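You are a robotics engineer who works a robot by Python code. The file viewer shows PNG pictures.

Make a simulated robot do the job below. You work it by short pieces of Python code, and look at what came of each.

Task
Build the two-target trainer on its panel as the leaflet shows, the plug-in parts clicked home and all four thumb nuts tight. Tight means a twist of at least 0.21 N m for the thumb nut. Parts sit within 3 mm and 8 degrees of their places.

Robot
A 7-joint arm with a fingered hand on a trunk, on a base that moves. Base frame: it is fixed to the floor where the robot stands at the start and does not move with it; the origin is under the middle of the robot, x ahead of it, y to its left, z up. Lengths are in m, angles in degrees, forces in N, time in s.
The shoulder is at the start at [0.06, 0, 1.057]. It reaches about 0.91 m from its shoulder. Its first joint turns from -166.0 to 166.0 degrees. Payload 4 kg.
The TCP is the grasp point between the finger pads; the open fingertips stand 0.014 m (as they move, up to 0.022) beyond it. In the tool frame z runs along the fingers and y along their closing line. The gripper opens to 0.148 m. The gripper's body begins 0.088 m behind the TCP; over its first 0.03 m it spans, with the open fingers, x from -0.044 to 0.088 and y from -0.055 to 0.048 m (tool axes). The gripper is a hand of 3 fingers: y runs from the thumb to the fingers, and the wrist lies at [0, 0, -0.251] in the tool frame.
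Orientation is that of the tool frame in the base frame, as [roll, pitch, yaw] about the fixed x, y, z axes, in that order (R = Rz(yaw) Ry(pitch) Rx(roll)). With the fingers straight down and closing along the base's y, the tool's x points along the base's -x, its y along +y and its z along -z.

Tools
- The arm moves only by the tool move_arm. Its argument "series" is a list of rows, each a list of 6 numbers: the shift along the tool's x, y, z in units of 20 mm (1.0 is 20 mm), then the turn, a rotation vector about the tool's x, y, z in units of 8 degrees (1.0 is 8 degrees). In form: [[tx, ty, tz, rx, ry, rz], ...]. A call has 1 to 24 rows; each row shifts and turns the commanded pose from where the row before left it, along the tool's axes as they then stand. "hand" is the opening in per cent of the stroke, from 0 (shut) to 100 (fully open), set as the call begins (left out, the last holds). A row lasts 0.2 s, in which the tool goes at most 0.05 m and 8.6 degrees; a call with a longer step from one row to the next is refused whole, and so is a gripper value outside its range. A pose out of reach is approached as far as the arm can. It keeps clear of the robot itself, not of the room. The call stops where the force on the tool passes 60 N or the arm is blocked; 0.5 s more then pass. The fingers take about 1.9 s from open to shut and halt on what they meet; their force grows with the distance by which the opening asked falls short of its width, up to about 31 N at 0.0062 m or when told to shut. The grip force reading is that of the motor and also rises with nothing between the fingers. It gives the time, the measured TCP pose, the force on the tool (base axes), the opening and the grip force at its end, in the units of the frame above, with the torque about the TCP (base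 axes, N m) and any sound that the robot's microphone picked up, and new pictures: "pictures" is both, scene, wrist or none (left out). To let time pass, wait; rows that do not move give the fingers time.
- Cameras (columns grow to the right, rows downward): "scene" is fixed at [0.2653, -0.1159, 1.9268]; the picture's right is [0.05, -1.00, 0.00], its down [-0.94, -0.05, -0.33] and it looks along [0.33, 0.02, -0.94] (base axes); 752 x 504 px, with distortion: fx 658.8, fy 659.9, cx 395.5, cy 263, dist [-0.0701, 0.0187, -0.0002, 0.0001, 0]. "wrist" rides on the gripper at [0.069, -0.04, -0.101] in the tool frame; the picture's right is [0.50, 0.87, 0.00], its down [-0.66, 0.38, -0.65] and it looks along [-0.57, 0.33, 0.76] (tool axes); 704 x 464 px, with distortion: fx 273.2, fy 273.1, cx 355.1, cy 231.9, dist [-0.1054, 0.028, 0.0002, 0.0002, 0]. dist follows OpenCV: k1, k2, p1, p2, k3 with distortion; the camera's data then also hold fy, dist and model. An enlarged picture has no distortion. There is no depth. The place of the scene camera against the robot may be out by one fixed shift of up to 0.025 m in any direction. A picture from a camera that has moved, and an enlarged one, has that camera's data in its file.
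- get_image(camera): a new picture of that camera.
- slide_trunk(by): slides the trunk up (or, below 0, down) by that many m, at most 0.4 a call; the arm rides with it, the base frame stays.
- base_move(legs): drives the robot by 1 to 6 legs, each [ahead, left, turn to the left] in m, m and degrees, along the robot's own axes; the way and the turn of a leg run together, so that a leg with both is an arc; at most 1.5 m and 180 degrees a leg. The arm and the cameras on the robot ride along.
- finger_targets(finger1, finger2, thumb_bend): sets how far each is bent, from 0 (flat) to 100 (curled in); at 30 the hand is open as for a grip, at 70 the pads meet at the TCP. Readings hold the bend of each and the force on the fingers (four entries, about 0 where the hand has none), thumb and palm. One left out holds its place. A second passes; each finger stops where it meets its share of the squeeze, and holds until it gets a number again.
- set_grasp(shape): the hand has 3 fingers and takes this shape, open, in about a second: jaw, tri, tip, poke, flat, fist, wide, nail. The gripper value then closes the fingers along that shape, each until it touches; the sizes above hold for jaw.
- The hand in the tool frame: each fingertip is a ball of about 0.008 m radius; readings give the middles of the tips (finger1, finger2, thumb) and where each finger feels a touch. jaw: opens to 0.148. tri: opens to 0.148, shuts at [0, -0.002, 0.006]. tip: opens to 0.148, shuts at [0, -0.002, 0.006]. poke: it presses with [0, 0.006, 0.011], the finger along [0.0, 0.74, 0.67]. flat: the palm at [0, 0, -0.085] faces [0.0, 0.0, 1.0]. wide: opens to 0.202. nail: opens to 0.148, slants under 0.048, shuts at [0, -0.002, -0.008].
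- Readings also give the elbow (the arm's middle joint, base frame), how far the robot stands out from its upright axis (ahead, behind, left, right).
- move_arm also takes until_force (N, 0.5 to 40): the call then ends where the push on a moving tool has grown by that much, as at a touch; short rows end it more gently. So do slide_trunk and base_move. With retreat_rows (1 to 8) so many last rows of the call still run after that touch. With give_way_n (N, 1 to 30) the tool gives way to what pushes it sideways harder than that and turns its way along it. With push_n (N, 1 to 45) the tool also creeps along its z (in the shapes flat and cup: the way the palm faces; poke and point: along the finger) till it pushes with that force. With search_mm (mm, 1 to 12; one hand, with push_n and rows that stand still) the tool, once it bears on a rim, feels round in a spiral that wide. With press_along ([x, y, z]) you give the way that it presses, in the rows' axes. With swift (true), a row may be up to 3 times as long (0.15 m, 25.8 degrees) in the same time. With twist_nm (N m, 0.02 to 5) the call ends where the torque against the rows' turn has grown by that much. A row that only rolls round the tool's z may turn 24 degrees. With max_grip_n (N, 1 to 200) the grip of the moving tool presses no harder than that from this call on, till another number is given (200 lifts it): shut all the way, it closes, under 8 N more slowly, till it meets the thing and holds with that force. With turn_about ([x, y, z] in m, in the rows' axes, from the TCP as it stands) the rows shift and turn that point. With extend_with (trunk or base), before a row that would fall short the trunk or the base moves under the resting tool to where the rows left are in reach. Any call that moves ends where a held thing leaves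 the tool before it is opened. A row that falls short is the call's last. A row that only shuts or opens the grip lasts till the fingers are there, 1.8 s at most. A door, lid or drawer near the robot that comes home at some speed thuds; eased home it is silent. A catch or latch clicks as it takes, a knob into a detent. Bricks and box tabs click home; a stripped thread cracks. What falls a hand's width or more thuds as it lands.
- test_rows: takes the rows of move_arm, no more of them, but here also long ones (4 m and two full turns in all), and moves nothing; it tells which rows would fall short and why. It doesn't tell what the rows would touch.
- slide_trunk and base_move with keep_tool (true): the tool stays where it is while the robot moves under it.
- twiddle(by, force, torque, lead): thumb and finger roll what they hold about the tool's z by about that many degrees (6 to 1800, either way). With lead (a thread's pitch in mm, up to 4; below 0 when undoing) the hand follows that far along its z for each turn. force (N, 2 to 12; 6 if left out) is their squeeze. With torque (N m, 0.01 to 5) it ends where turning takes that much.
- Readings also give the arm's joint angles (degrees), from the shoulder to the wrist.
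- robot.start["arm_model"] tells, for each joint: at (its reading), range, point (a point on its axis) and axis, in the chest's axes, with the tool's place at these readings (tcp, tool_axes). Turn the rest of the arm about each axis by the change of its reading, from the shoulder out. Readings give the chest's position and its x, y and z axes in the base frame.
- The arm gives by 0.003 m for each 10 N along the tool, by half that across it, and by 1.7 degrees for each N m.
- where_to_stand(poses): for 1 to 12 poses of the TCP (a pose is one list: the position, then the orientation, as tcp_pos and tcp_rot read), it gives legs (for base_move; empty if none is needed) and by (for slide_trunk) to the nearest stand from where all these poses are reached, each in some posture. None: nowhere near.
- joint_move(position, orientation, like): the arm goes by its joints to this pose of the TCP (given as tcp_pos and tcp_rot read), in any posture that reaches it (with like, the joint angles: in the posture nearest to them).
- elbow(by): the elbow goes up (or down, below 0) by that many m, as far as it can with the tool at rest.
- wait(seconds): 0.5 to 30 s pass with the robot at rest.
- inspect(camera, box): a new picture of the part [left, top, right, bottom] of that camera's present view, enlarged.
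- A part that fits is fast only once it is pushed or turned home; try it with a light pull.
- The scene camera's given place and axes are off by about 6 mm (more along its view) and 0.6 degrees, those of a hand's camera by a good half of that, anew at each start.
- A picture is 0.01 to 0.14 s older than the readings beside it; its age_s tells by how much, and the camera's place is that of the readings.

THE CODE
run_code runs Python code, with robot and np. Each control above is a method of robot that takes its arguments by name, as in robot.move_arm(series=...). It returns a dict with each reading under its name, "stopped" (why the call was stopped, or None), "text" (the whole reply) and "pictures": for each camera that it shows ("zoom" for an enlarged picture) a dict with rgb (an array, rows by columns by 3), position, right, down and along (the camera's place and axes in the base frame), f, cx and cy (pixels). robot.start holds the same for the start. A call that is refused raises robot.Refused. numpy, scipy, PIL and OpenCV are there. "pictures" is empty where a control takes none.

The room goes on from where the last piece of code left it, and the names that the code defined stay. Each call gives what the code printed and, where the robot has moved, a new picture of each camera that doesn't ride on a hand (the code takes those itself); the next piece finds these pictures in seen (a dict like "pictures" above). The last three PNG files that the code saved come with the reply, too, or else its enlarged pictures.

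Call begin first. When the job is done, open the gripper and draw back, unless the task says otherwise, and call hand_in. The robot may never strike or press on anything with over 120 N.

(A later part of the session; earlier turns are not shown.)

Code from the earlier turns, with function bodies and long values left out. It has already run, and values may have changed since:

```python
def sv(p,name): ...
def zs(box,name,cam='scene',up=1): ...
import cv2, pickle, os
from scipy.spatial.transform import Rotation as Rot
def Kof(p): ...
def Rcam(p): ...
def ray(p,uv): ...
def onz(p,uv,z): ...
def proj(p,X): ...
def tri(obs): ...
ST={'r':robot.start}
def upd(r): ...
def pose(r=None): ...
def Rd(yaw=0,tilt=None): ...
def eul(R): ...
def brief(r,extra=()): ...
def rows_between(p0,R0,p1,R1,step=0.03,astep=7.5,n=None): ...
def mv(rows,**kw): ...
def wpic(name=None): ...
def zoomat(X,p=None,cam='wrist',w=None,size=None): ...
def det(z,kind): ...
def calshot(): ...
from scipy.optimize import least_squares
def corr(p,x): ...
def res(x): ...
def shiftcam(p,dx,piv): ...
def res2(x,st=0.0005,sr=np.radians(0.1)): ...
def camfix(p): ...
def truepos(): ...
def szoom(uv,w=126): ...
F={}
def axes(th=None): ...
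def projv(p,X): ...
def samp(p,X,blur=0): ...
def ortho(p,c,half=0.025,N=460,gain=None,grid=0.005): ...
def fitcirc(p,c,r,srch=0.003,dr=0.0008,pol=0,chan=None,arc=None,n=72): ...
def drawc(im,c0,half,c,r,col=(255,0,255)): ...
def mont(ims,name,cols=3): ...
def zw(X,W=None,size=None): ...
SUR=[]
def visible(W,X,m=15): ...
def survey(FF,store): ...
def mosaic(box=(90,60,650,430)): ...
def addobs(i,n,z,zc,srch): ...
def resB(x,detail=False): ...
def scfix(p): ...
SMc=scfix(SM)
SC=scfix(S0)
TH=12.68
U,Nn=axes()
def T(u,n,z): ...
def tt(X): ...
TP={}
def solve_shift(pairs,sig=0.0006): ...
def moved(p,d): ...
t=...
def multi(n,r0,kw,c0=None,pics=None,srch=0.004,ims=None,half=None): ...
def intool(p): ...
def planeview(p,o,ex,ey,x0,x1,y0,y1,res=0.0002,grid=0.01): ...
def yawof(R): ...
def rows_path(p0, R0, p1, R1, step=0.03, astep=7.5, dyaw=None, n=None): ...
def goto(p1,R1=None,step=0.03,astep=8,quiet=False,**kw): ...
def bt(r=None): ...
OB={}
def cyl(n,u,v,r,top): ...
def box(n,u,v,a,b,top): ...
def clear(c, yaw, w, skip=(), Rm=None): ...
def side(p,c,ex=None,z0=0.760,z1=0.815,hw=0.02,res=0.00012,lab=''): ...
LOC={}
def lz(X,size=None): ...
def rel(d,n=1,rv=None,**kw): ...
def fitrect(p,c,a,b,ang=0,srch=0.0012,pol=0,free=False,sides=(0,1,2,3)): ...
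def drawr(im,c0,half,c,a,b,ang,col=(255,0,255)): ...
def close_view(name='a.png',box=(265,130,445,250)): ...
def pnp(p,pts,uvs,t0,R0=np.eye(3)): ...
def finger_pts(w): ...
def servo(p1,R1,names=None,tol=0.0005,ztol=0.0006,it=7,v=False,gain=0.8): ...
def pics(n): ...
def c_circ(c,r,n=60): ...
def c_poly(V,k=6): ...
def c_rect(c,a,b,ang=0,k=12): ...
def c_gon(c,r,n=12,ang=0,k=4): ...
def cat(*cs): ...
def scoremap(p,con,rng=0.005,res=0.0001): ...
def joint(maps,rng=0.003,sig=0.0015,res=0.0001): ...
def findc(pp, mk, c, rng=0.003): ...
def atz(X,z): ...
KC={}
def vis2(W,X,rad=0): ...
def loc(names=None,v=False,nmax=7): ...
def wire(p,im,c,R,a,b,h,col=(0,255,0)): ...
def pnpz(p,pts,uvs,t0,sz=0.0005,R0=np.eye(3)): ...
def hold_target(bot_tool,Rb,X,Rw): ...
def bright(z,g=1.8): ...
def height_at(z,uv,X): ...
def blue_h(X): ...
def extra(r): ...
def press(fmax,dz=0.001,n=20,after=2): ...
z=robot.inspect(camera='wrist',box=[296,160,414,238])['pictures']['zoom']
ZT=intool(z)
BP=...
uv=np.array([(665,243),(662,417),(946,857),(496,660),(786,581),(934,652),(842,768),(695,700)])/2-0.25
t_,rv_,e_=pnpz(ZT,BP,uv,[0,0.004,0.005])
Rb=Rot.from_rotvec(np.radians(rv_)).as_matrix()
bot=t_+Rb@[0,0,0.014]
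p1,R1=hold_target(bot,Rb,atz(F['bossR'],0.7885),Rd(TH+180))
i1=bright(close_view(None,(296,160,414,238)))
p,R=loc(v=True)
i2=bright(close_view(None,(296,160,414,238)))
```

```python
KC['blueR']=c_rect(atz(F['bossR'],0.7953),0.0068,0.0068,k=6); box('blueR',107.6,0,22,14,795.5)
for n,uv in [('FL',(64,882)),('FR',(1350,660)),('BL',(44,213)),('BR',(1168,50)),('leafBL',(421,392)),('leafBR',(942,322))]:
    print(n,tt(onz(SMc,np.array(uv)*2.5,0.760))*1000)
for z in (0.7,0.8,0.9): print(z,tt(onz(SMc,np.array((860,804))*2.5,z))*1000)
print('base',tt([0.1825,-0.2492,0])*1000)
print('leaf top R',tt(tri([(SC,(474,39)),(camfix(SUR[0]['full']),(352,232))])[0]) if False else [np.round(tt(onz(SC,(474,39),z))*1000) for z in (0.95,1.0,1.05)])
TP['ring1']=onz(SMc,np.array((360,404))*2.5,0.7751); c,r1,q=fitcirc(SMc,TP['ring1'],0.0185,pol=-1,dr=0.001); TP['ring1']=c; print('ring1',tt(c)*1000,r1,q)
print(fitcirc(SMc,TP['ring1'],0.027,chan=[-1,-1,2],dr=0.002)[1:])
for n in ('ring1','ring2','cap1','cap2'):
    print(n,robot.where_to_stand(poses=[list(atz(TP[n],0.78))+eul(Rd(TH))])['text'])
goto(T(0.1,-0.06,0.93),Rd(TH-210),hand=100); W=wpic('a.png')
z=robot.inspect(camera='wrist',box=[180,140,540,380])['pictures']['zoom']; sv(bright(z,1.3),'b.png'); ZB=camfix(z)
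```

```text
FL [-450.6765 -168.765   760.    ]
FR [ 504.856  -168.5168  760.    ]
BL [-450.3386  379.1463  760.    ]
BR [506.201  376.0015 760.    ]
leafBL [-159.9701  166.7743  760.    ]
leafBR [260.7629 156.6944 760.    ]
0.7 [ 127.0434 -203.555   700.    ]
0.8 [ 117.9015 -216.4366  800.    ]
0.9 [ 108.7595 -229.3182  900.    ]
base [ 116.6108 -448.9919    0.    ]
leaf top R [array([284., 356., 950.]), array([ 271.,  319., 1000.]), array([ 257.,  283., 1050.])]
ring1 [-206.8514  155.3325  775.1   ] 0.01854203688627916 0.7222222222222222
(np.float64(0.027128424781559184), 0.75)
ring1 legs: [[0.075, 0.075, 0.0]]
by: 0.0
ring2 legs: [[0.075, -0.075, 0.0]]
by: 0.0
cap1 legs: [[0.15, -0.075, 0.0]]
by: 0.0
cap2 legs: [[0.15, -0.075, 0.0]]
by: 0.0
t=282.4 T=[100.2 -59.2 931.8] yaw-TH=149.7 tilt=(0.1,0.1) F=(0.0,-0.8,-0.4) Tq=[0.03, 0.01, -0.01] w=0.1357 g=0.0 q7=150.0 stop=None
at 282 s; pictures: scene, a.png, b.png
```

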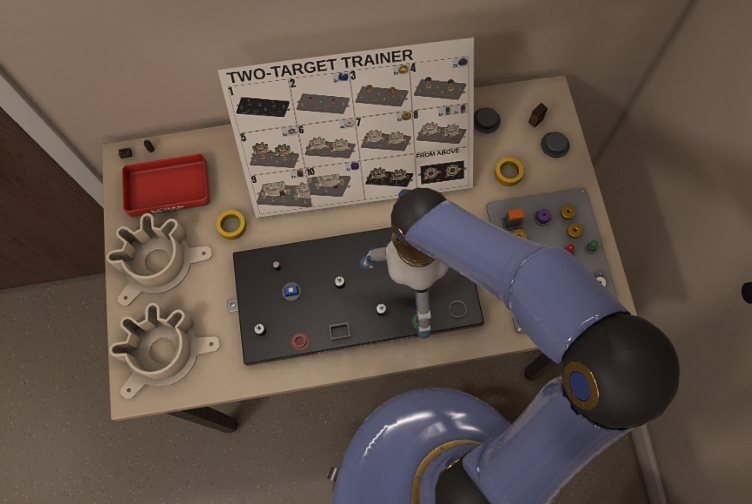

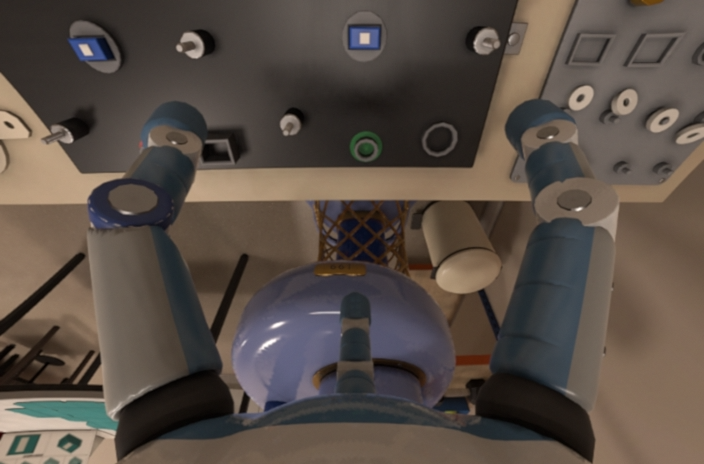

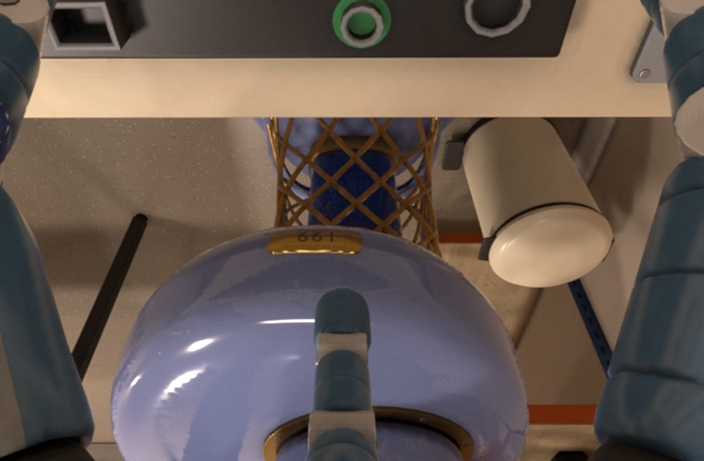

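```python
print('bin',[np.round(tt(onz(ZB,uv,z))*1000) for uv,z in (((548,245),0.3),((548,245),0.4),((505,135),0.0))])
o,v=ray(ZB,(315,243)); 
for nn in (-0.21,-0.225,-0.24): s=(nn-tt(o)[1])/(v@Nn); print('plate',np.round(tt(o+s*v)*1000))
goto(T(0.25,0.0,0.93),Rd(TH-100),quiet=True); goto(T(0.35,0.08,0.93),Rd(TH-30),quiet=True)
p0,R0=pose()
print(robot.test_rows(series=rows_path(p0,R0,atz(TP['ring2'],0.778),Rd(TH),n=5))['text'])
print(robot.test_rows(series=rows_path(p0,R0,atz(TP['cap2'],0.785),Rd(TH),n=5))['text'])
goto(T(0.37,0.14,0.88),Rd(TH-30)); robot.wait(seconds=0.5); loc(v=True); W=LOC['W']; sv(W,'a.png')
V1={'full':LOC['Wc'],'cap1':lz(TP['cap1']-[0,0,0.008],0.09),'cap2':lz(TP['cap2']-[0,0,0.008],0.09),'ring2':lz(TP['ring2'],0.08)}
z=robot.inspect(camera='wrist',box=[340,150,620,420])['pictures']['zoom']; V1['leaf']=moved(camfix(z),LOC['d']); sv(z,'b.png')
mont([bright(V1['cap1']),bright(V1['cap2'])],'c.png')
```

```text
bin [array([ 562., -827.,  300.]), array([ 499., -711.,  400.]), array([ 521., -741.,    0.])]
plate [  84. -210.  831.]
plate [  83. -225.  818.]
plate [  82. -240.  805.]
every row is in reach
fingertips at the last pose, as now bent (base frame): [[0.762, -0.303, 0.772], [0.901, -0.273, 0.771], [0.858, -0.408, 0.772]]
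would fall short: row 5 (row 5: joint 2, 3 at its end (1 is at the shoulder); short by 0.035 m and 4.0 degrees; no clear posture reaches the last pose from here; it does with the base 0.1 m ahead and 0.0 to the left; it does with the tool turned by [6.0, -29.0, 0.0] degrees about the base axes; with extend_with the robot looks for a place from which the rows are in reach)
fingertips at the last pose, as now bent (base frame): [[0.828, -0.395, 0.779], [0.966, -0.364, 0.779], [0.923, -0.5, 0.779]]
t=289.1 T=[371.  140.6 880. ] yaw-TH=-30.2 tilt=(0.3,-0.2) F=(0.1,0.2,0.3) Tq=[0.04, -0.01, 0.03] w=0.1481 g=0.1 q7=-53.6 stop=None
loc [371.84 141.06 879.78] yaw -30.11 tilt 0.50 -0.02 ['pu:0.72'] d [ 1.2 -0.  -0. ]
at 290 s; pictures: scene, a.png, b.png, c.png
```

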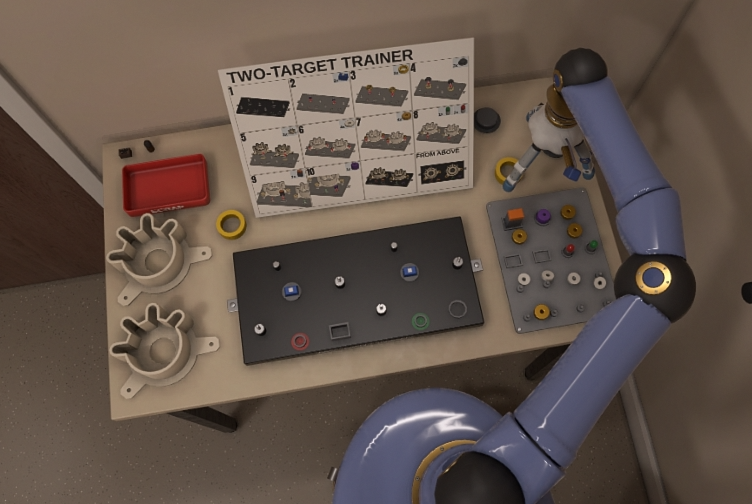

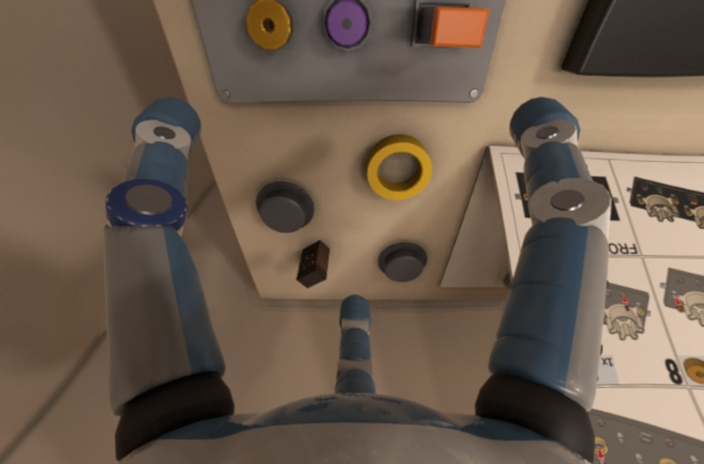

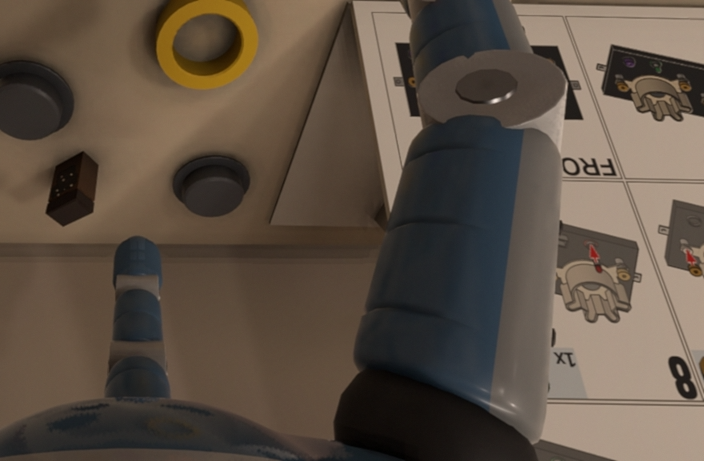

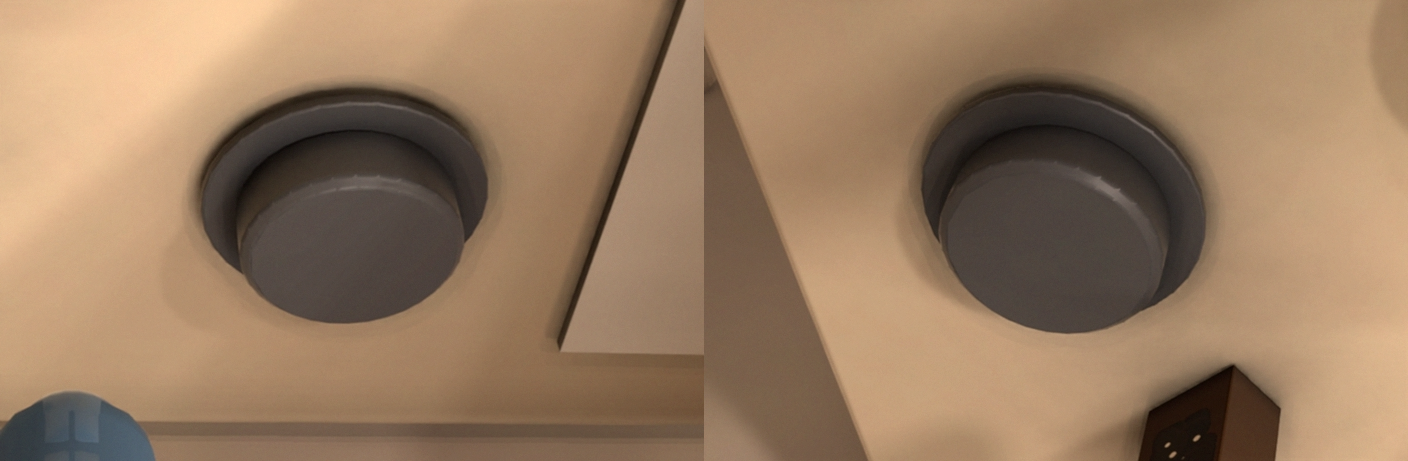

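```python
ims=[]
for n in ('cap1','cap2'):
    for p in (SMc,V1[n]):
        ims.append(ortho(p,atz(TP[n],0.780),0.042,N=336,grid=0.01))
    c,sc=findc([SMc,V1[n]],lambda c:c_circ(c,0.029),atz(TP[n],0.763)-0.002*Nn,rng=0.005); print(n,'flange',tt(c)*1000,sc); TP[n+'f']=c
    for p in (SMc,V1[n]): print(fitcirc(p,c,0.029,srch=0.001,dr=0.002,pol=-1)[1:])
    for rr in (0.021,0.0215,0.022,0.0225):
        c2,sc=findc([SMc,V1[n]],lambda c:c_circ(c,rr),atz(c,0.780),rng=0.004); print(n,rr,'top',tt(c2)*1000,sc)
mont(ims,'a.png',cols=4)
L=V1['leaf']
print('base plate corner',tt(onz(L,(273,224),0.763))*1000,tt(onz(L,(351,3),0.763))*1000)
for uv in [(351,3),(370,110),(388,215)]:
    o,v=ray(L,uv)
    # intersect with plane through the scene camera and the leaflet's right edge
    a=ray(SC,(473,188))[1]; b=ray(SC,(474,39))[1]; nrm=np.cross(a,b); s=((SC['position']-o)@nrm)/(v@nrm); print(tt(o+s*v)*1000)
print('burnt',tt(onz(SMc,np.array((1092,160))*2.5,0.76))*1000,tt(onz(SMc,np.array((1108,132))*2.5,0.805))*1000)
```

```text
cap1 flange [318.5544 297.7511 762.51  ] [30.1 23.1]
(np.float64(0.029226615385040112), 0.7222222222222222)
(np.float64(0.028705080428652885), 0.5416666666666666)
cap1 0.021 top [319.3425 296.3336 777.15  ] [23.4 17.9]
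cap1 0.0215 top [318.6434 297.3723 775.65  ] [27.9 25.2]
cap1 0.022 top [318.8159 297.7743 775.03  ] [33.6 22.4]
cap1 0.0225 top [319.4222 297.3714 775.14  ] [22.2 18.4]
cap2 flange [443.0484 220.9275 762.62  ] [39.6 25.7]
(np.float64(0.029304801349577667), 0.8194444444444444)
(np.float64(0.029898471795909105), 0.6111111111111112)
cap2 0.021 top [441.9223 218.3826 778.63  ] [22.3 22.8]
cap2 0.0215 top [442.5725 220.2248 776.2   ] [28.4 26.5]
cap2 0.022 top [443.0816 220.756  774.93  ] [32.3 18.9]
cap2 0.0225 top [442.3881 220.2253 775.04  ] [24.3 21.8]
base plate corner [262.7714 343.4217 763.    ] [260.2846 155.8601 763.    ]
[260.7744 155.4501 763.9635]
[261.5109 185.7723 817.1711]
[262.1976 210.845  860.4784]
burnt [415.8822 281.7391 760.    ] [419.3359 279.8808 805.    ]
at 290 s; pictures: a.png
```

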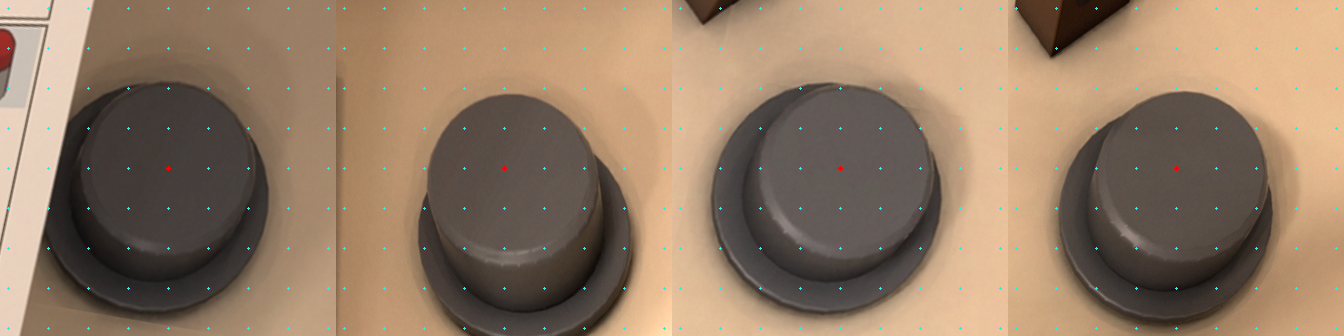

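```python
TP['cap1']=T(0.3187,0.2977,0.776); TP['cap2']=T(0.443,0.2209,0.776)
KC['ring2']=cat(c_circ(TP['ring2'],0.01855,40),c_circ(TP['ring2'],0.0271,40)); KC['ring1']=cat(c_circ(TP['ring1'],0.01855,40),c_circ(TP['ring1'],0.0271,40))
for n in ('cap1','cap2'): KC[n]=c_circ(atz(TP[n],0.7626),0.029)
Rg=Rd(TH-5); pg=atz(TP['ring2'],0.7782)
goto(atz(pg,0.84),Rg,hand=48,quiet=True); mv([[0]*6]*2); goto(atz(pg,0.80),Rg); servo(atz(pg,0.798),Rg,tol=0.0015,ztol=0.003)
rel([0,0,-0.016],n=3,rest=1); servo(pg,Rg,tol=0.0008,ztol=0.0008); bt()
r=mv([[0]*6]*2,hand=0,max_grip_n=6); bt(); print(r['fingertips']); loc(v=True); p_g,R_g=LOC['p'],LOC['R']
sv(bright(close_view(None,(235,120,475,278)),1.4),'a.png')
```

```text
t=292.6 T=[335.5 173.1 800.7] yaw-TH=-5.0 tilt=(0.0,0.1) F=(0.0,0.2,0.9) Tq=[-0.01, -0.03, 0.02] w=0.0711 g=0.1 q7=-77.2 stop=None
servo 0 [-0.14  0.52 -1.83] ang 0.14 ['ring2:0.55', 'cap2:0.26', 'cap1:0.25']
servo 2 [-0.76  0.1  -0.59] ang 0.18 ['ring2:0.50', 'cap2:0.28', 'cap1:0.27']
t=295.0 T=[335.3 173.4 778.8] yaw-TH=-5.0 tilt=(0.0,0.1) F=(0.2,0.1,0.4) Tq=[-0.02, -0.05, -0.04] w=0.0711 g=0.2 q7=-78.1 stop=None
t=296.8 T=[335.2 173.4 778.7] yaw-TH=-5.0 tilt=(0.0,0.1) F=(0.2,-0.3,0.6) Tq=[-0.04, 0.03, 0.01] w=0.0491 g=5.7 q7=-78.0 stop=None | mean force: [-0.11, -0.16, 0.03] | touch: [[0.0226, 0.0129, 0.0055], [-0.0239, 0.014, 0.0064], [0.0, -0.0258, 0.0059]]
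[[0.0284, 0.0164, 0.0071], [-0.0293, 0.0166, 0.006], [0.0, -0.0306, 0.0059]]
loc [337.12 174.32 778.8 ] yaw -5.00 tilt 0.00 0.18 ['ring2:0.47', 'cap2:0.13', 'cap1:0.26'] d [1.1 0.3 0.7]
at 297 s; pictures: scene, a.png
```

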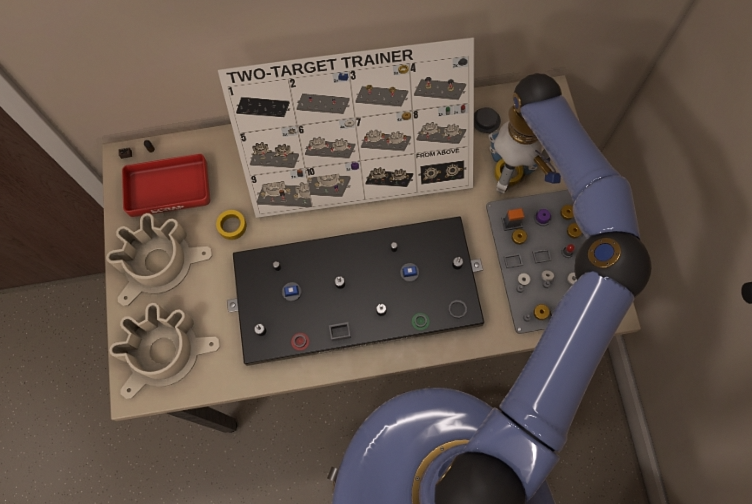

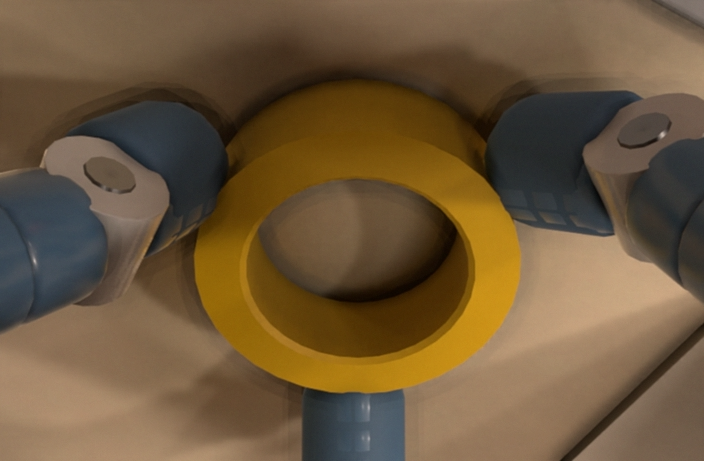

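```python
def fitpose(pp,con,t0,R0=np.eye(3),sig=(0.003,0.003,0.001,5,5,0.01),ws=(14,8,4,3,2),im=None):
    # con: points and in-plane normals in the object's frame (z = axis); pp: pictures
    if isinstance(pp,dict): pp=[pp]
    P,N_=con; Tn=np.cross([0,0,1.],N_); x=np.zeros(6); sig=np.r_[sig[:3],np.radians(sig[3:])]
    Wp=lambda x,Q:Q@(Rot.from_rotvec(x[3:]).as_matrix()@R0).T+t0+x[:3]
    Is=[np.sqrt(cv2.GaussianBlur(p['rgb'].astype(np.float32),(0,0),0.9)+8) for p in pp]
    for w in ws:
        data=[]
        for p,I in zip(pp,Is):
            uv=projv(p,Wp(x,P)); tg=projv(p,Wp(x,P+Tn*1e-4))-uv; tg/=np.linalg.norm(tg,axis=1)[:,None]; nv=np.c_[-tg[:,1],tg[:,0]]
            ss=np.arange(-w-1,w+1.01,0.5); prof=0
            for o in (-2,0,2):
                Q=(uv[:,None]+nv[:,None]*ss[None,:,None]+tg[:,None]*o).astype(np.float32)
                prof=prof+cv2.remap(I,Q[...,0],Q[...,1],cv2.INTER_LINEAR,borderMode=cv2.BORDER_CONSTANT,borderValue=(np.nan,)*3)/3
            g=np.nan_to_num(np.linalg.norm(np.gradient(prof,axis=1),axis=2))*2
            g2=np.minimum(g,0.3+0.1*g)*np.exp(-0.5*(ss/(1.5*w))**2); j=np.clip(g2.argmax(1),1,len(ss)-2); i=np.arange(len(P)); y0,y1,y2=g[i,j-1],g[i,j],g[i,j+1]
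            s=ss[j]+0.5*np.clip(0.5*(y0-y2)/(y0-2*y1+y2-1e-9),-1,1); wt=np.clip((y1-0.04)/0.15,0,1)*(j>1)*(j<len(ss)-2)
            data.append((p,uv+nv*s[:,None],nv,wt))
        def f(x):
            out=[]
            for p,q,nv,wt in data:
                e=((projv(p,Wp(x,P))-q)*nv).sum(1); c=max(0.7,w/5); out.append(wt*np.sign(e)*np.sqrt(np.log1p((e/c)**2)))
            return np.r_[np.concatenate(out),x/sig]
        x=least_squares(f,x,x_scale=[.001]*3+[.02]*3).x
    q=np.mean(np.concatenate([(np.abs(((projv(p,Wp(x,P))-q)*nv).sum(1))<1.2)*(wt>0.3) for p,q,nv,wt in data]))
    if im is not None:
        for u in projv(pp[0],Wp(x,P)): cv2.circle(im,(int(round(u[0])),int(round(u[1]))),1,(255,0,255),-1)
    return t0+x[:3],Rot.from_rotvec(x[3:]).as_matrix()@R0,q
Z0=np.zeros(3)
def inhand(con,z0,box=(275,130,435,275),sig=(0.003,0.003,0.0007,5,5,0.01),xy=(0,0),g=1.5,R0=np.eye(3),ws=(20,12,8,4,3,2)):
    z=intool(close_view(None,box)); im=bright(z,g)
    t,R,q=fitpose(z,con,np.array([xy[0],xy[1],z0]),R0,sig=sig,im=im,ws=ws); print('inhand',np.round(t*1000,2),Rot.from_matrix(R).as_rotvec(degrees=True).round(1),round(q,2))
    return t,R,im
KC.pop('ring2')
rel([0,0,0.012],n=3); goto(T(0.345,0.12,0.87),quiet=True); goto(T(0.30,0.0,0.88),quiet=True)
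Rp=Rd(TH-68); goto(atz(F['bossR'],0.87),Rp,quiet=True); goto(atz(F['bossR'],0.825),Rp)
RINGC=cat(c_circ(Z0,0.0186,40),c_circ(Z0,0.0271,50))
t_,Rb,im=inhand(RINGC,p_g[2]-0.7751); sv(im,'a.png'); loc(v=True)
```

```text
t=303.7 T=[107.7  -1.  825.7] yaw-TH=-68.1 tilt=(-0.3,-0.1) F=(-1.4,-0.7,0.9) Tq=[0.03, -0.04, -0.01] w=0.0492 g=6.1 q7=24.4 stop=None | touch: [[0.0233, 0.0139, 0.0058], [-0.024, 0.0144, 0.0063], [0.0002, -0.026, 0.006]]
inhand [-0.46  0.89  2.44] [ 0.1 -0.5  0. ] 0.71
loc [109.02  -1.09 825.23] yaw -68.04 tilt -0.33 -0.02 ['st2:0.63', 'sockG:0.69', 'blueR:0.15', 'green:0.53', 'bossR:0.23', 'sp2:0.41', 'pinR:0.75'] d [0.1 0.6 0.9]
at 304 s; pictures: scene, a.png
```

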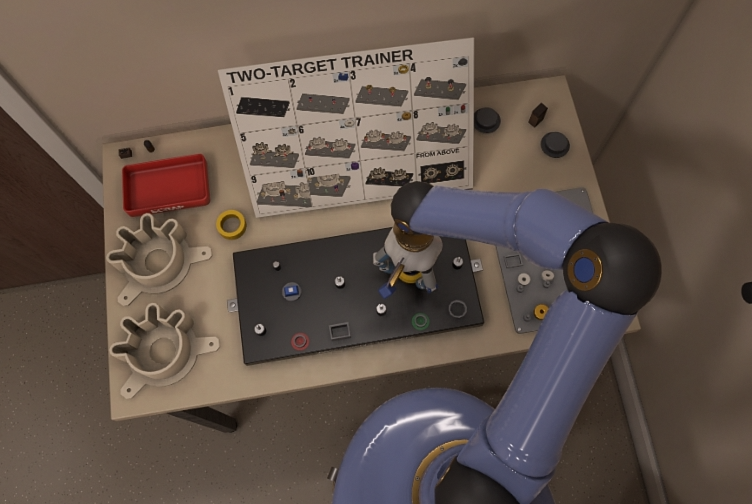

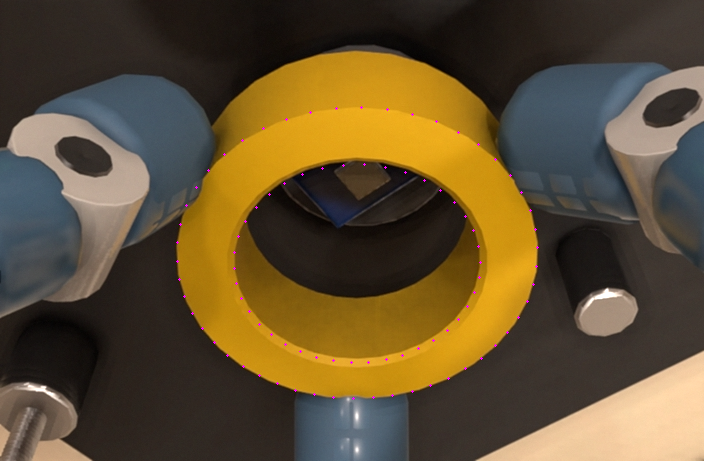

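```python
cb=np.array([-0.0002,0.0007,0.003+0.015])
p1=atz(F['bossR'],0.789)-Rp@cb
rel([0,0,-0.012],n=2); servo(p1,Rp,tol=0.0005,ztol=0.0015)
r=rel([0,0,-0.012],n=12,until_force=3); bt(); p,R=loc(v=True); print('bottom',tt(p+R@cb)*1000)
sv(bright(close_view(None,(235,120,475,278)),1.4),'a.png')
```

```text
servo 2 [ 0.03  0.13 -0.52] ang 0.23 ['sockG:0.74', 'blueR:0.58', 'green:0.55', 'bossRp:0.13', 'bossR:0.31', 'sp2:0.30', 'pinR:0.75', 'buzz:0.64']
t=307.8 T=[106.3  -0.1 801.1] yaw-TH=-68.2 tilt=(0.1,-0.1) F=(0.1,0.9,1.6) Tq=[0.01, 0.0, 0.02] w=0.0495 g=5.6 q7=30.3 stop=stopped in row 9: the force on the tool changed by as much as was asked; the commanded pose now lies on the row's line, as far along as the tool got | touch: [[0.0234, 0.0126, 0.0063], [-0.0241, 0.0131, 0.0056], [0.0005, -0.0255, 0.0063]] | stopped in row 9: the force on the tool changed by as much as was asked; the commanded pose now lies on the row's line, as far along as the tool got
loc [107.87  -0.27 800.14] yaw -68.10 tilt 0.23 -0.11 ['sockG:0.69', 'blueR:0.55', 'green:0.48', 'bossR:0.16', 'sp2:0.35', 'pinR:0.76', 'buzz:0.61', 'st4:0.18'] d [-0.3 -0.3  1.2]
bottom [107.8697   0.4165 782.1355]
at 308 s; pictures: scene, a.png
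```

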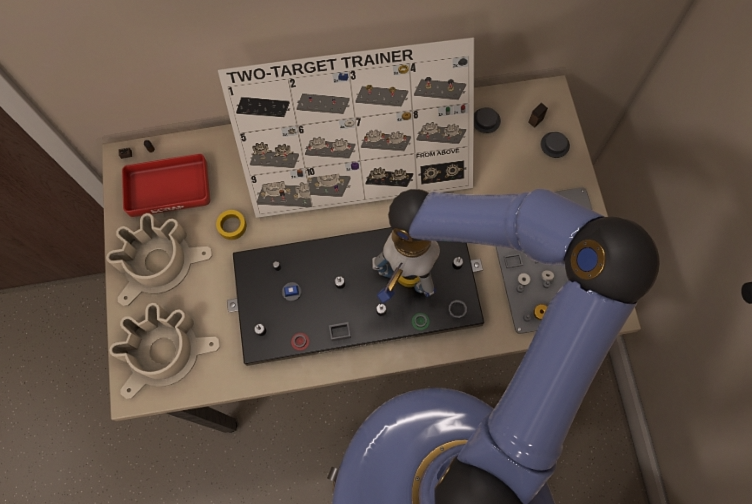

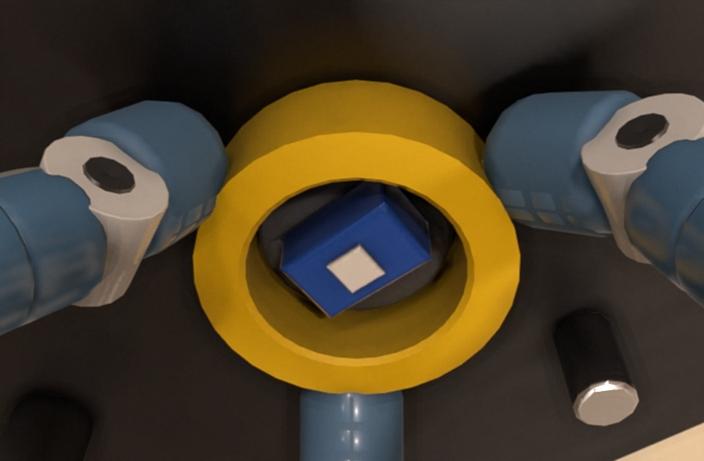

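```python
r=rel([0,0,-0.003],n=3,until_force=3); bt()
mv([[0]*6]*2,hand=48); rel([0,0,0.03],n=2,rest=1); loc(v=True)
zA=lz(atz(F['bossR'],0.79),0.08)
goto(T(0.0,0.02,0.88),Rd(TH-30),quiet=True)
goto(T(-0.2,0.10,0.87),Rd(TH-20)); 
def sz(X,w=126): return scfix(szoom(proj(SC,X),w))
zS=sz(F['bossR'])
im=bright(zA,1.3); t,R,q=fitpose([zA],cat(c_circ(Z0,0.0191,40),c_circ(Z0,0.0271,50)),atz(F['bossR'],0.796),sig=(0.001,0.001,0.003,3,3,0.01),im=im); print(tt(t)*1000,Rot.from_matrix(R).as_rotvec(degrees=True),q)
loc(v=True); zB=lz(TP['ring1']-[0,0,0.005],0.08); im2=bright(zB,1.3)
t,R,q=fitpose([zB,SMc],cat(c_circ(Z0,0.0191,40),c_circ(Z0,0.0271,50)),TP['ring1'],sig=(0.002,0.002,0.003,.1,.1,0.01),im=im2); print(tt(t)*1000,Rot.from_matrix(R).as_rotvec(degrees=True),q)
for z0 in (0.756,0.758,0.760,0.762):
    for u in projv(zB,c_circ(atz(t,z0),0.0271,40)[0]): cv2.circle(im2,(int(round(u[0])),int(round(u[1]))),1,(0,255,0) if z0==0.76 else (0,0,255),-1)
mont([im,im2],'a.png'); sv(LOC['W'],'b.png')
```

```text
t=309.2 T=[106.3  -0.1 800.8] yaw-TH=-68.2 tilt=(0.2,-0.0) F=(-0.5,0.0,0.1) Tq=[0.0, 0.0, 0.01] w=0.0498 g=6.1 q7=30.4 stop=stopped in row 3: the force on the tool changed by as much as was asked; the commanded pose now lies on the row's line, as far along as the tool got | touch: [[0.0228, 0.0131, 0.0049], [-0.0234, 0.0138, 0.0049], [-0.0003, -0.0263, 0.006]] | stopped in row 3: the force on the tool changed by as much as was asked; the commanded pose now lies on the row's line, as far along as the tool got
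loc [105.79  -0.27 828.15] yaw -68.11 tilt 0.19 -0.15 ['st2:0.58', 'sockG:0.72', 'blueR:0.64', 'green:0.59', 'sp2:0.38', 'bossR:0.22', 'pinR:0.75', 'st4:0.18'] d [-0.7 -0.8  1. ]
t: 314.8
tcp_pos: [0.6377, 0.0971, 0.8756]
tcp_rot: [179.7, 0.2, 168.8]
force: [0.0, 0.1, 0.3]
torque: [-0.02, 0.03, -0.02]
width: 0.0709
gripper_force: 0.0
shape: tip
bend: [51.0, 51.0, 51.0]
finger forces: [0.0, 0.0, 0.0, 0.0, 0.0, 0.0]
fingertips: [[0.0368, 0.0202, 0.0064], [-0.0384, 0.0221, 0.0056], [0.0001, -0.0436, 0.0057]]
joint angles: [-163.9, -77.4, -92.2, 88.9, -77.6, 87.9, 5.9]
elbow: [0.5705, -0.2228, 1.126]
out of reach, approached as far as the arm can: row 6 (row 6: joint 1 at its end (1 is at the shoulder); short by 0.028 m and 1.0 degrees)
joints allow a turn about the tool's z of: [160.0, -180.0]
trunk travel left (down, up): [-0.492, 0.098]
robot x, y, heading: [0.1825, -0.2478, 12.6]
stands out: [0.596, 0.346, 0.32, 0.318]
chest position: [0.1828, -0.2505, 1.0565]
chest axes: [[0.9769, 0.2137, -0.0003], [-0.2137, 0.9769, -0.0001], [0.0002, 0.0002, 1.0]]
Traceback (most recent call last):
  File "code61", line 6, in <module>
    goto(T(-0.2,0.10,0.87),Rd(TH-20));
    ~~~~^^^^^^^^^^^^^^^^^^^^^^^^^^^^^
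  File "code28", line 27, in goto
    if e>0.008 or ea>3: print(r['text']); raise RuntimeError(f'short {e} {ea}')
                                          ^^^^^^^^^^^^^^^^^^^^^^^^^^^^^^^^^^^^^
RuntimeError: short 0.08399524985824011 3.896188791444228
at 315 s; pictures: scene, 1242_zoom.png, 1243_zoom.png, 1244_zoom.png
```

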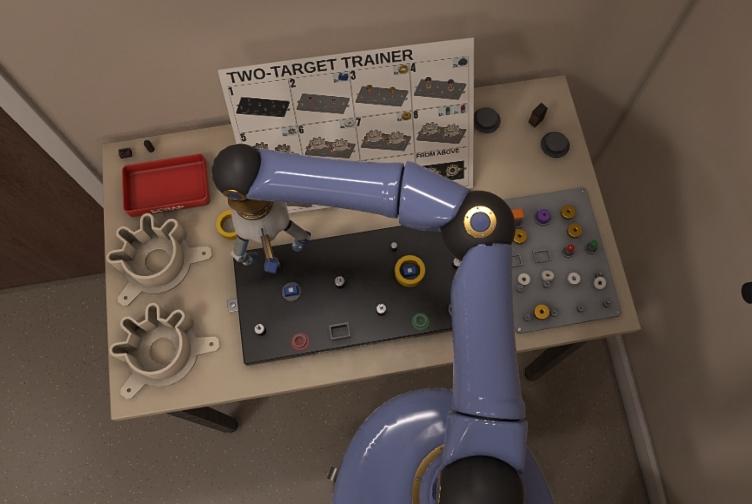

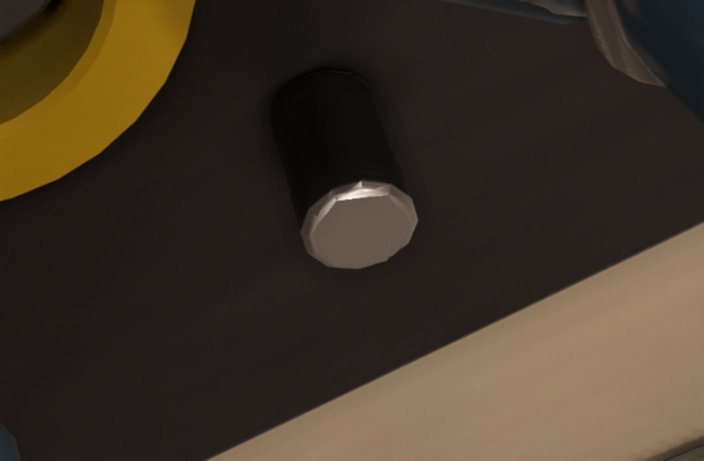

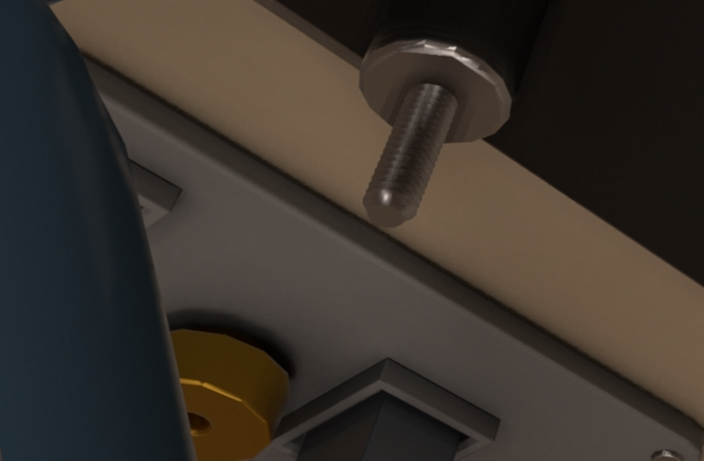

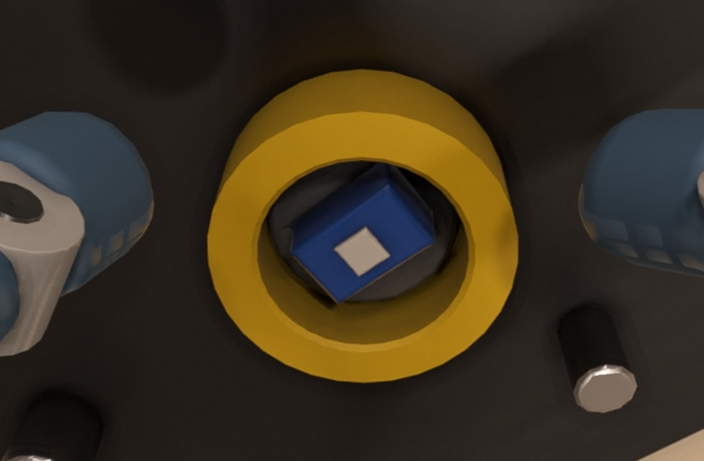

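```python
im=bright(zA,1.3); t,R,q=fitpose([zA],cat(c_circ(Z0,0.0191,40),c_circ(Z0,0.0271,50)),atz(F['bossR'],0.796),sig=(0.001,0.001,0.003,3,3,0.01),im=im); print(tt(t)*1000,Rot.from_matrix(R).as_rotvec(degrees=True),q); sv(im,'a.png')
goto(T(-0.02,-0.03,0.93),Rd(TH-20)); goto(T(0.11,-0.06,1.0),Rd(TH)); print(ST['r']['joint angles'])
AM=robot.start['arm_model']
def fk(q):
    M=np.eye(4); pts=[]
    for a,p_,ax,qq in zip(AM['at'],AM['point'],AM['axis'],q):
        pts.append((M@np.r_[p_,1])[:3]); Rj=Rot.from_rotvec(np.array(ax)/np.linalg.norm(ax)*np.radians(qq-a)).as_matrix(); A=np.eye(4); A[:3,:3]=Rj; A[:3,3]=np.array(p_)-Rj@p_; M=M@A
    C=np.array(ST['r']['chest axes']).T; c=np.array(ST['r']['chest position'])
    return C@(M@np.r_[AM['tcp'],1])[:3]+c, C@M[:3,:3]@np.array(AM['tool_axes']).T, np.array(pts)@C.T+c
def ik(p,R,q0):
    f=lambda q:np.r_[(fk(q)[0]-p)*1000,Rot.from_matrix(fk(q)[1]@R.T).as_rotvec(degrees=True)*5,(q-q0)*0.01]
    lo,hi=np.array(AM['range']).T; s=least_squares(f,np.clip(q0,lo+1,hi-1),bounds=(lo,hi)); return s.x,np.abs(s.fun[:6]).max()
p0,R0=pose(); q0=np.array(ST['r']['joint angles']); print(fk(q0)[0],p0)
q1,e=ik(p0,R0,np.array([0,0,0,90,0,70,q0[6]])); print(q1,e)
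for s in np.linspace(0,1,7): a,b,c=fk(q0+(q1-q0)*s); print(np.round(tt(a)*1000),np.round(b[:,2],2),np.round(tt(c[3])*1000))
```

```text
[108.1153   0.7584 798.1372] [ 0.051   0.1764 -0.    ] 0.6888888888888889
t=316.4 T=[-21.5 -28.6 931.4] yaw-TH=-20.1 tilt=(-0.2,-0.0) F=(0.2,0.3,-0.2) Tq=[-0.02, 0.04, -0.02] w=0.0709 g=0.0 q7=6.4 stop=None
t=318.1 T=[ 109.9  -61.6 1001.1] yaw-TH=0.2 tilt=(-0.1,-0.2) F=(0.5,0.1,-0.5) Tq=[-0.03, 0.0, -0.01] w=0.0709 g=0.1 q7=-28.1 stop=None
[-113.7, -65.6, -67.4, 122.6, -57.3, 94.2, -28.1]
[ 0.5595 -0.1592  1.0016] [ 0.559  -0.1576  1.0011]
[ -1.0271  -0.2396   0.7081 122.6527   0.1399  57.7776 -88.8978] 0.0018312087285335741
[ 112.  -61. 1002.] [-0. -0. -1.] [ 381. -238. 1209.]
[ 142.  -79. 1071.] [ 0.12  0.05 -0.99] [ 378. -337. 1269.]
[ 145.  -99. 1114.] [ 0.22  0.03 -0.97] [ 332. -416. 1318.]
[ 131. -107. 1126.] [ 0.26 -0.02 -0.97] [ 261. -457. 1357.]
[ 114.  -98. 1107.] [ 0.22 -0.07 -0.97] [ 188. -454. 1382.]
[ 107.  -80. 1061.] [ 0.12 -0.07 -0.99] [ 135. -414. 1395.]
[ 110.  -62. 1001.] [-0.  0. -1.] [ 117. -353. 1394.]
at 318 s; pictures: scene, a.png
```

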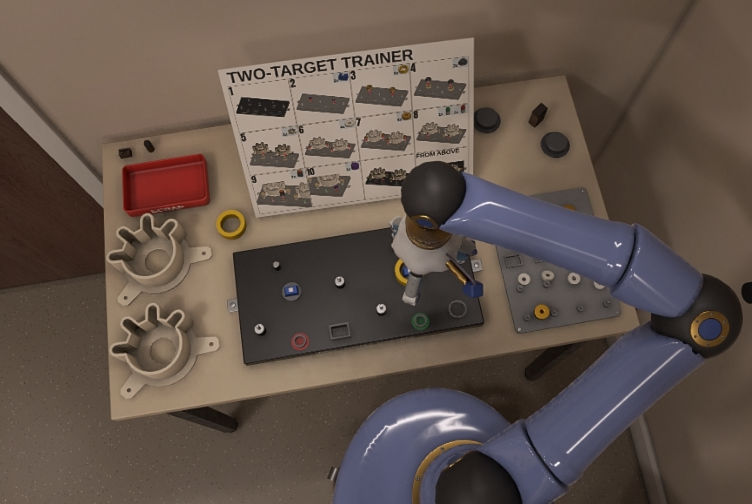

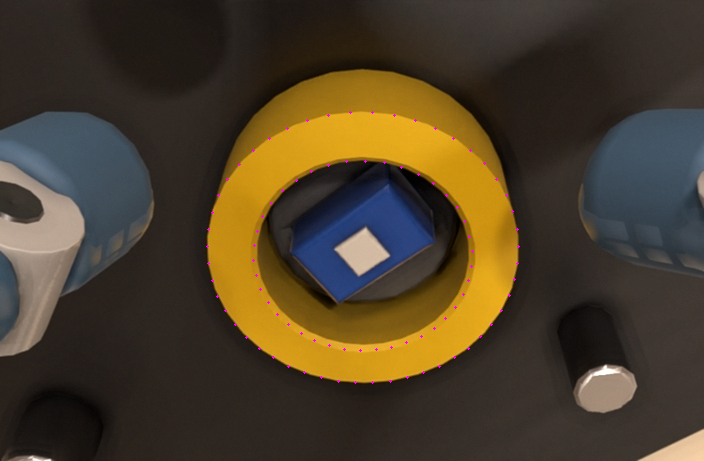

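```python
r=upd(robot.joint_move(position=list(p0),orientation=eul(R0),like=[float(v) for v in q1])); print(r['joint angles'],r['elbow'],extra(r)); bt()
def sz(X,w=126): return scfix(szoom(proj(SC,X),w))
def reach(p1,R1):
    p0,R0=pose(); return robot.test_rows(series=rows_path(p0,R0,np.array(p1),R1,n=8))['text'].split('\n')[0]
goto(T(-0.12,-0.02,0.90),Rd(TH-60)); print(ST['r']['joint angles'])
print(reach(atz(TP['ring1'],0.778),Rd(TH-120)))
goto(T(-0.2,0.10,0.87),Rd(TH-60)); print(ST['r']['joint angles'])
loc(v=True); zB=lz(TP['ring1']-[0,0,0.005],0.08); im2=bright(zB,1.3)
RINGC=cat(c_circ(Z0,0.0191,40),c_circ(Z0,0.0271,50))
t,R,q=fitpose([zB,SMc],RINGC,TP['ring1'],sig=(0.002,0.002,0.003,.1,.1,0.01),im=im2); print(tt(t)*1000,Rot.from_matrix(R).as_rotvec(degrees=True),q)
for z0 in (0.756,0.758,0.760,0.762):
    for u in projv(zB,c_circ(atz(t,z0),0.0271,40)[0]): cv2.circle(im2,(int(round(u[0])),int(round(u[1]))),1,(0,255,0) if z0==0.76 else (0,0,255),-1)
sv(im2,'a.png'); sv(LOC['W'],'b.png')
```

```text
[-15.9, 0.0, -14.2, 122.3, 0.2, 58.1, -88.8] [0.2785, -0.23, 1.3928] []
t=321.5 T=[ 109.7  -62.4 1000.7] yaw-TH=0.1 tilt=(-0.2,-0.4) F=(0.4,-0.5,0.1) Tq=[0.02, -0.02, 0.0] w=0.0709 g=0.1 q7=-88.8 stop=None
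t=324.0 T=[-119.9  -20.7  899.3] yaw-TH=-59.8 tilt=(0.2,0.0) F=(0.5,0.6,0.2) Tq=[-0.01, 0.03, 0.0] w=0.0709 g=0.0 q7=-0.9 stop=None
[-39.2, 25.9, -7.4, 107.3, 4.2, 47.2, -0.9]
every row is in reach
t=325.4 T=[-198.7  100.9  872.4] yaw-TH=-60.2 tilt=(0.3,-0.1) F=(-0.5,1.0,-0.2) Tq=[0.04, -0.03, 0.0] w=0.0709 g=0.0 q7=0.3 stop=None
[-36.7, 50.4, -6.1, 68.0, 5.1, 62.0, 0.3]
loc [-199.05  101.66  872.94] yaw -60.34 tilt 0.27 -0.00 ['pinL:0.66', 'blueL:0.64', 'bossLp:0.44', 'bossL:0.68', 'ring1:0.52', 'st2:0.58', 'sp2:0.56'] d [-0.3  1.5  0.3]
[-206.7738  155.406   775.8471] [-0.028   0.1749  0.    ] 0.7222222222222222
at 325 s; pictures: scene, a.png, b.png
```

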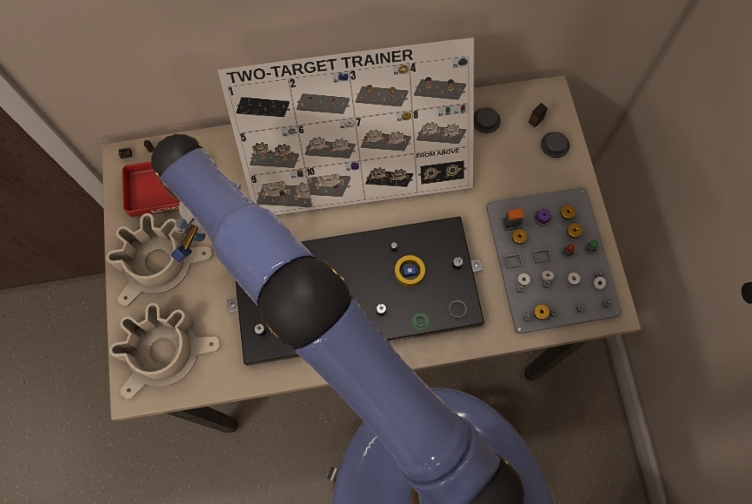

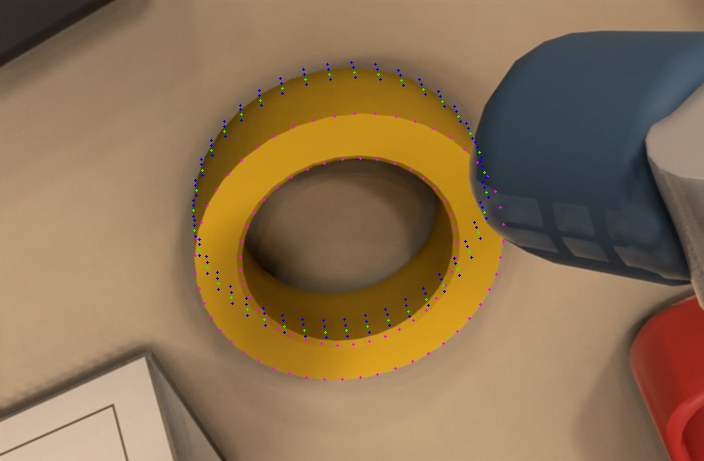

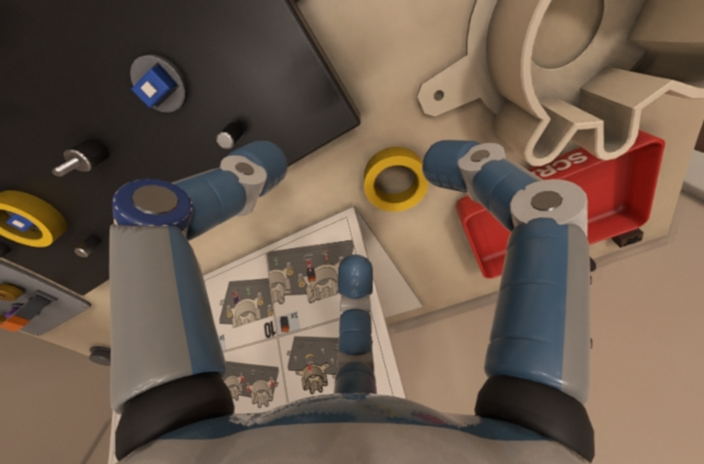

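```python
TP['ring1']=t.copy(); KC['ring1']=cat(c_circ(t,0.0191,40),c_circ(t,0.0271,40))
OB['table']=OB['table'][:-1]+(758,)
KC.pop('bossR'); KC.pop('bossRp'); KC['ringR']=cat(c_circ(T(0.1081,0.0007,0.798),0.0191,40),c_circ(T(0.1081,0.0007,0.798),0.0271,40))
Rg=Rd(TH-30); pg=atz(TP['ring1'],0.7775)
goto(atz(pg,0.85)-0.01*Nn,Rg,hand=47,quiet=True); goto(atz(pg,0.80),Rg); servo(atz(pg,0.798),Rg,tol=0.0015,ztol=0.003)
rel([0,0,-0.018],n=3,rest=1); servo(pg,Rg,tol=0.0008,ztol=0.0008); bt()
r=mv([[0]*6]*2,hand=0,max_grip_n=6); bt(); print(r['fingertips']); loc(v=True); p_g,R_g=LOC['p'],LOC['R']
KC.pop('ring1')
rel([0,0,0.012],n=3); goto(T(-0.205,0.14,0.85),quiet=True); goto(T(-0.15,0.05,0.87),quiet=True)
goto(atz(F['bossL'],0.86),Rp,quiet=True); goto(atz(F['bossL'],0.825),Rp)
t_,Rb,im=inhand(RINGC,p_g[2]-0.7759); sv(im,'a.png')
```

```text
t=327.4 T=[-206.8  152.9  801.3] yaw-TH=-30.4 tilt=(-0.2,0.2) F=(-0.1,-0.1,-0.1) Tq=[0.03, -0.01, 0.01] w=0.0706 g=0.0 q7=-28.4 stop=None
servo 1 [-0.29 -0.24  0.53] ang 0.31 ['ring1:0.35']
servo 6 [ 0.18  0.29 -0.26] ang 0.54 ['ring1:0.46']
t=333.3 T=[-207.3  155.9  778.5] yaw-TH=-30.3 tilt=(0.1,-0.3) F=(-0.6,-0.1,0.4) Tq=[-0.03, 0.01, 0.0] w=0.0706 g=0.1 q7=-28.6 stop=None
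t=334.8 T=[-207.3  156.   778.3] yaw-TH=-30.3 tilt=(0.1,-0.3) F=(-0.7,0.2,-0.1) Tq=[0.01, 0.01, 0.0] w=0.0499 g=6.0 q7=-28.6 stop=None | mean force: [-0.1, 0.09, 0.12] | touch: [[0.0243, 0.0143, 0.0058], [-0.0233, 0.0143, 0.006], [-0.0002, -0.0269, 0.0053]]
[[0.0288, 0.0165, 0.0064], [-0.0282, 0.0171, 0.0066], [-0.0002, -0.0314, 0.0064]]
loc [-205.95  155.46  777.32] yaw -30.44 tilt -0.08 -0.27 ['ring1:0.46'] d [ 0.6 -0.3 -0. ]
t=340.2 T=[-106.8   -1.9  825.2] yaw-TH=-68.2 tilt=(0.0,-0.3) F=(-0.2,0.2,0.1) Tq=[0.01, -0.03, 0.01] w=0.0508 g=6.4 q7=1.2 stop=None | touch: [[0.0241, 0.0137, 0.006], [-0.0228, 0.0143, 0.0055], [0.0004, -0.0255, 0.0061]]
inhand [0.18 0.73 1.01] [-0.1 -0.2 -0. ] 0.67
at 340 s; pictures: scene, a.png
```

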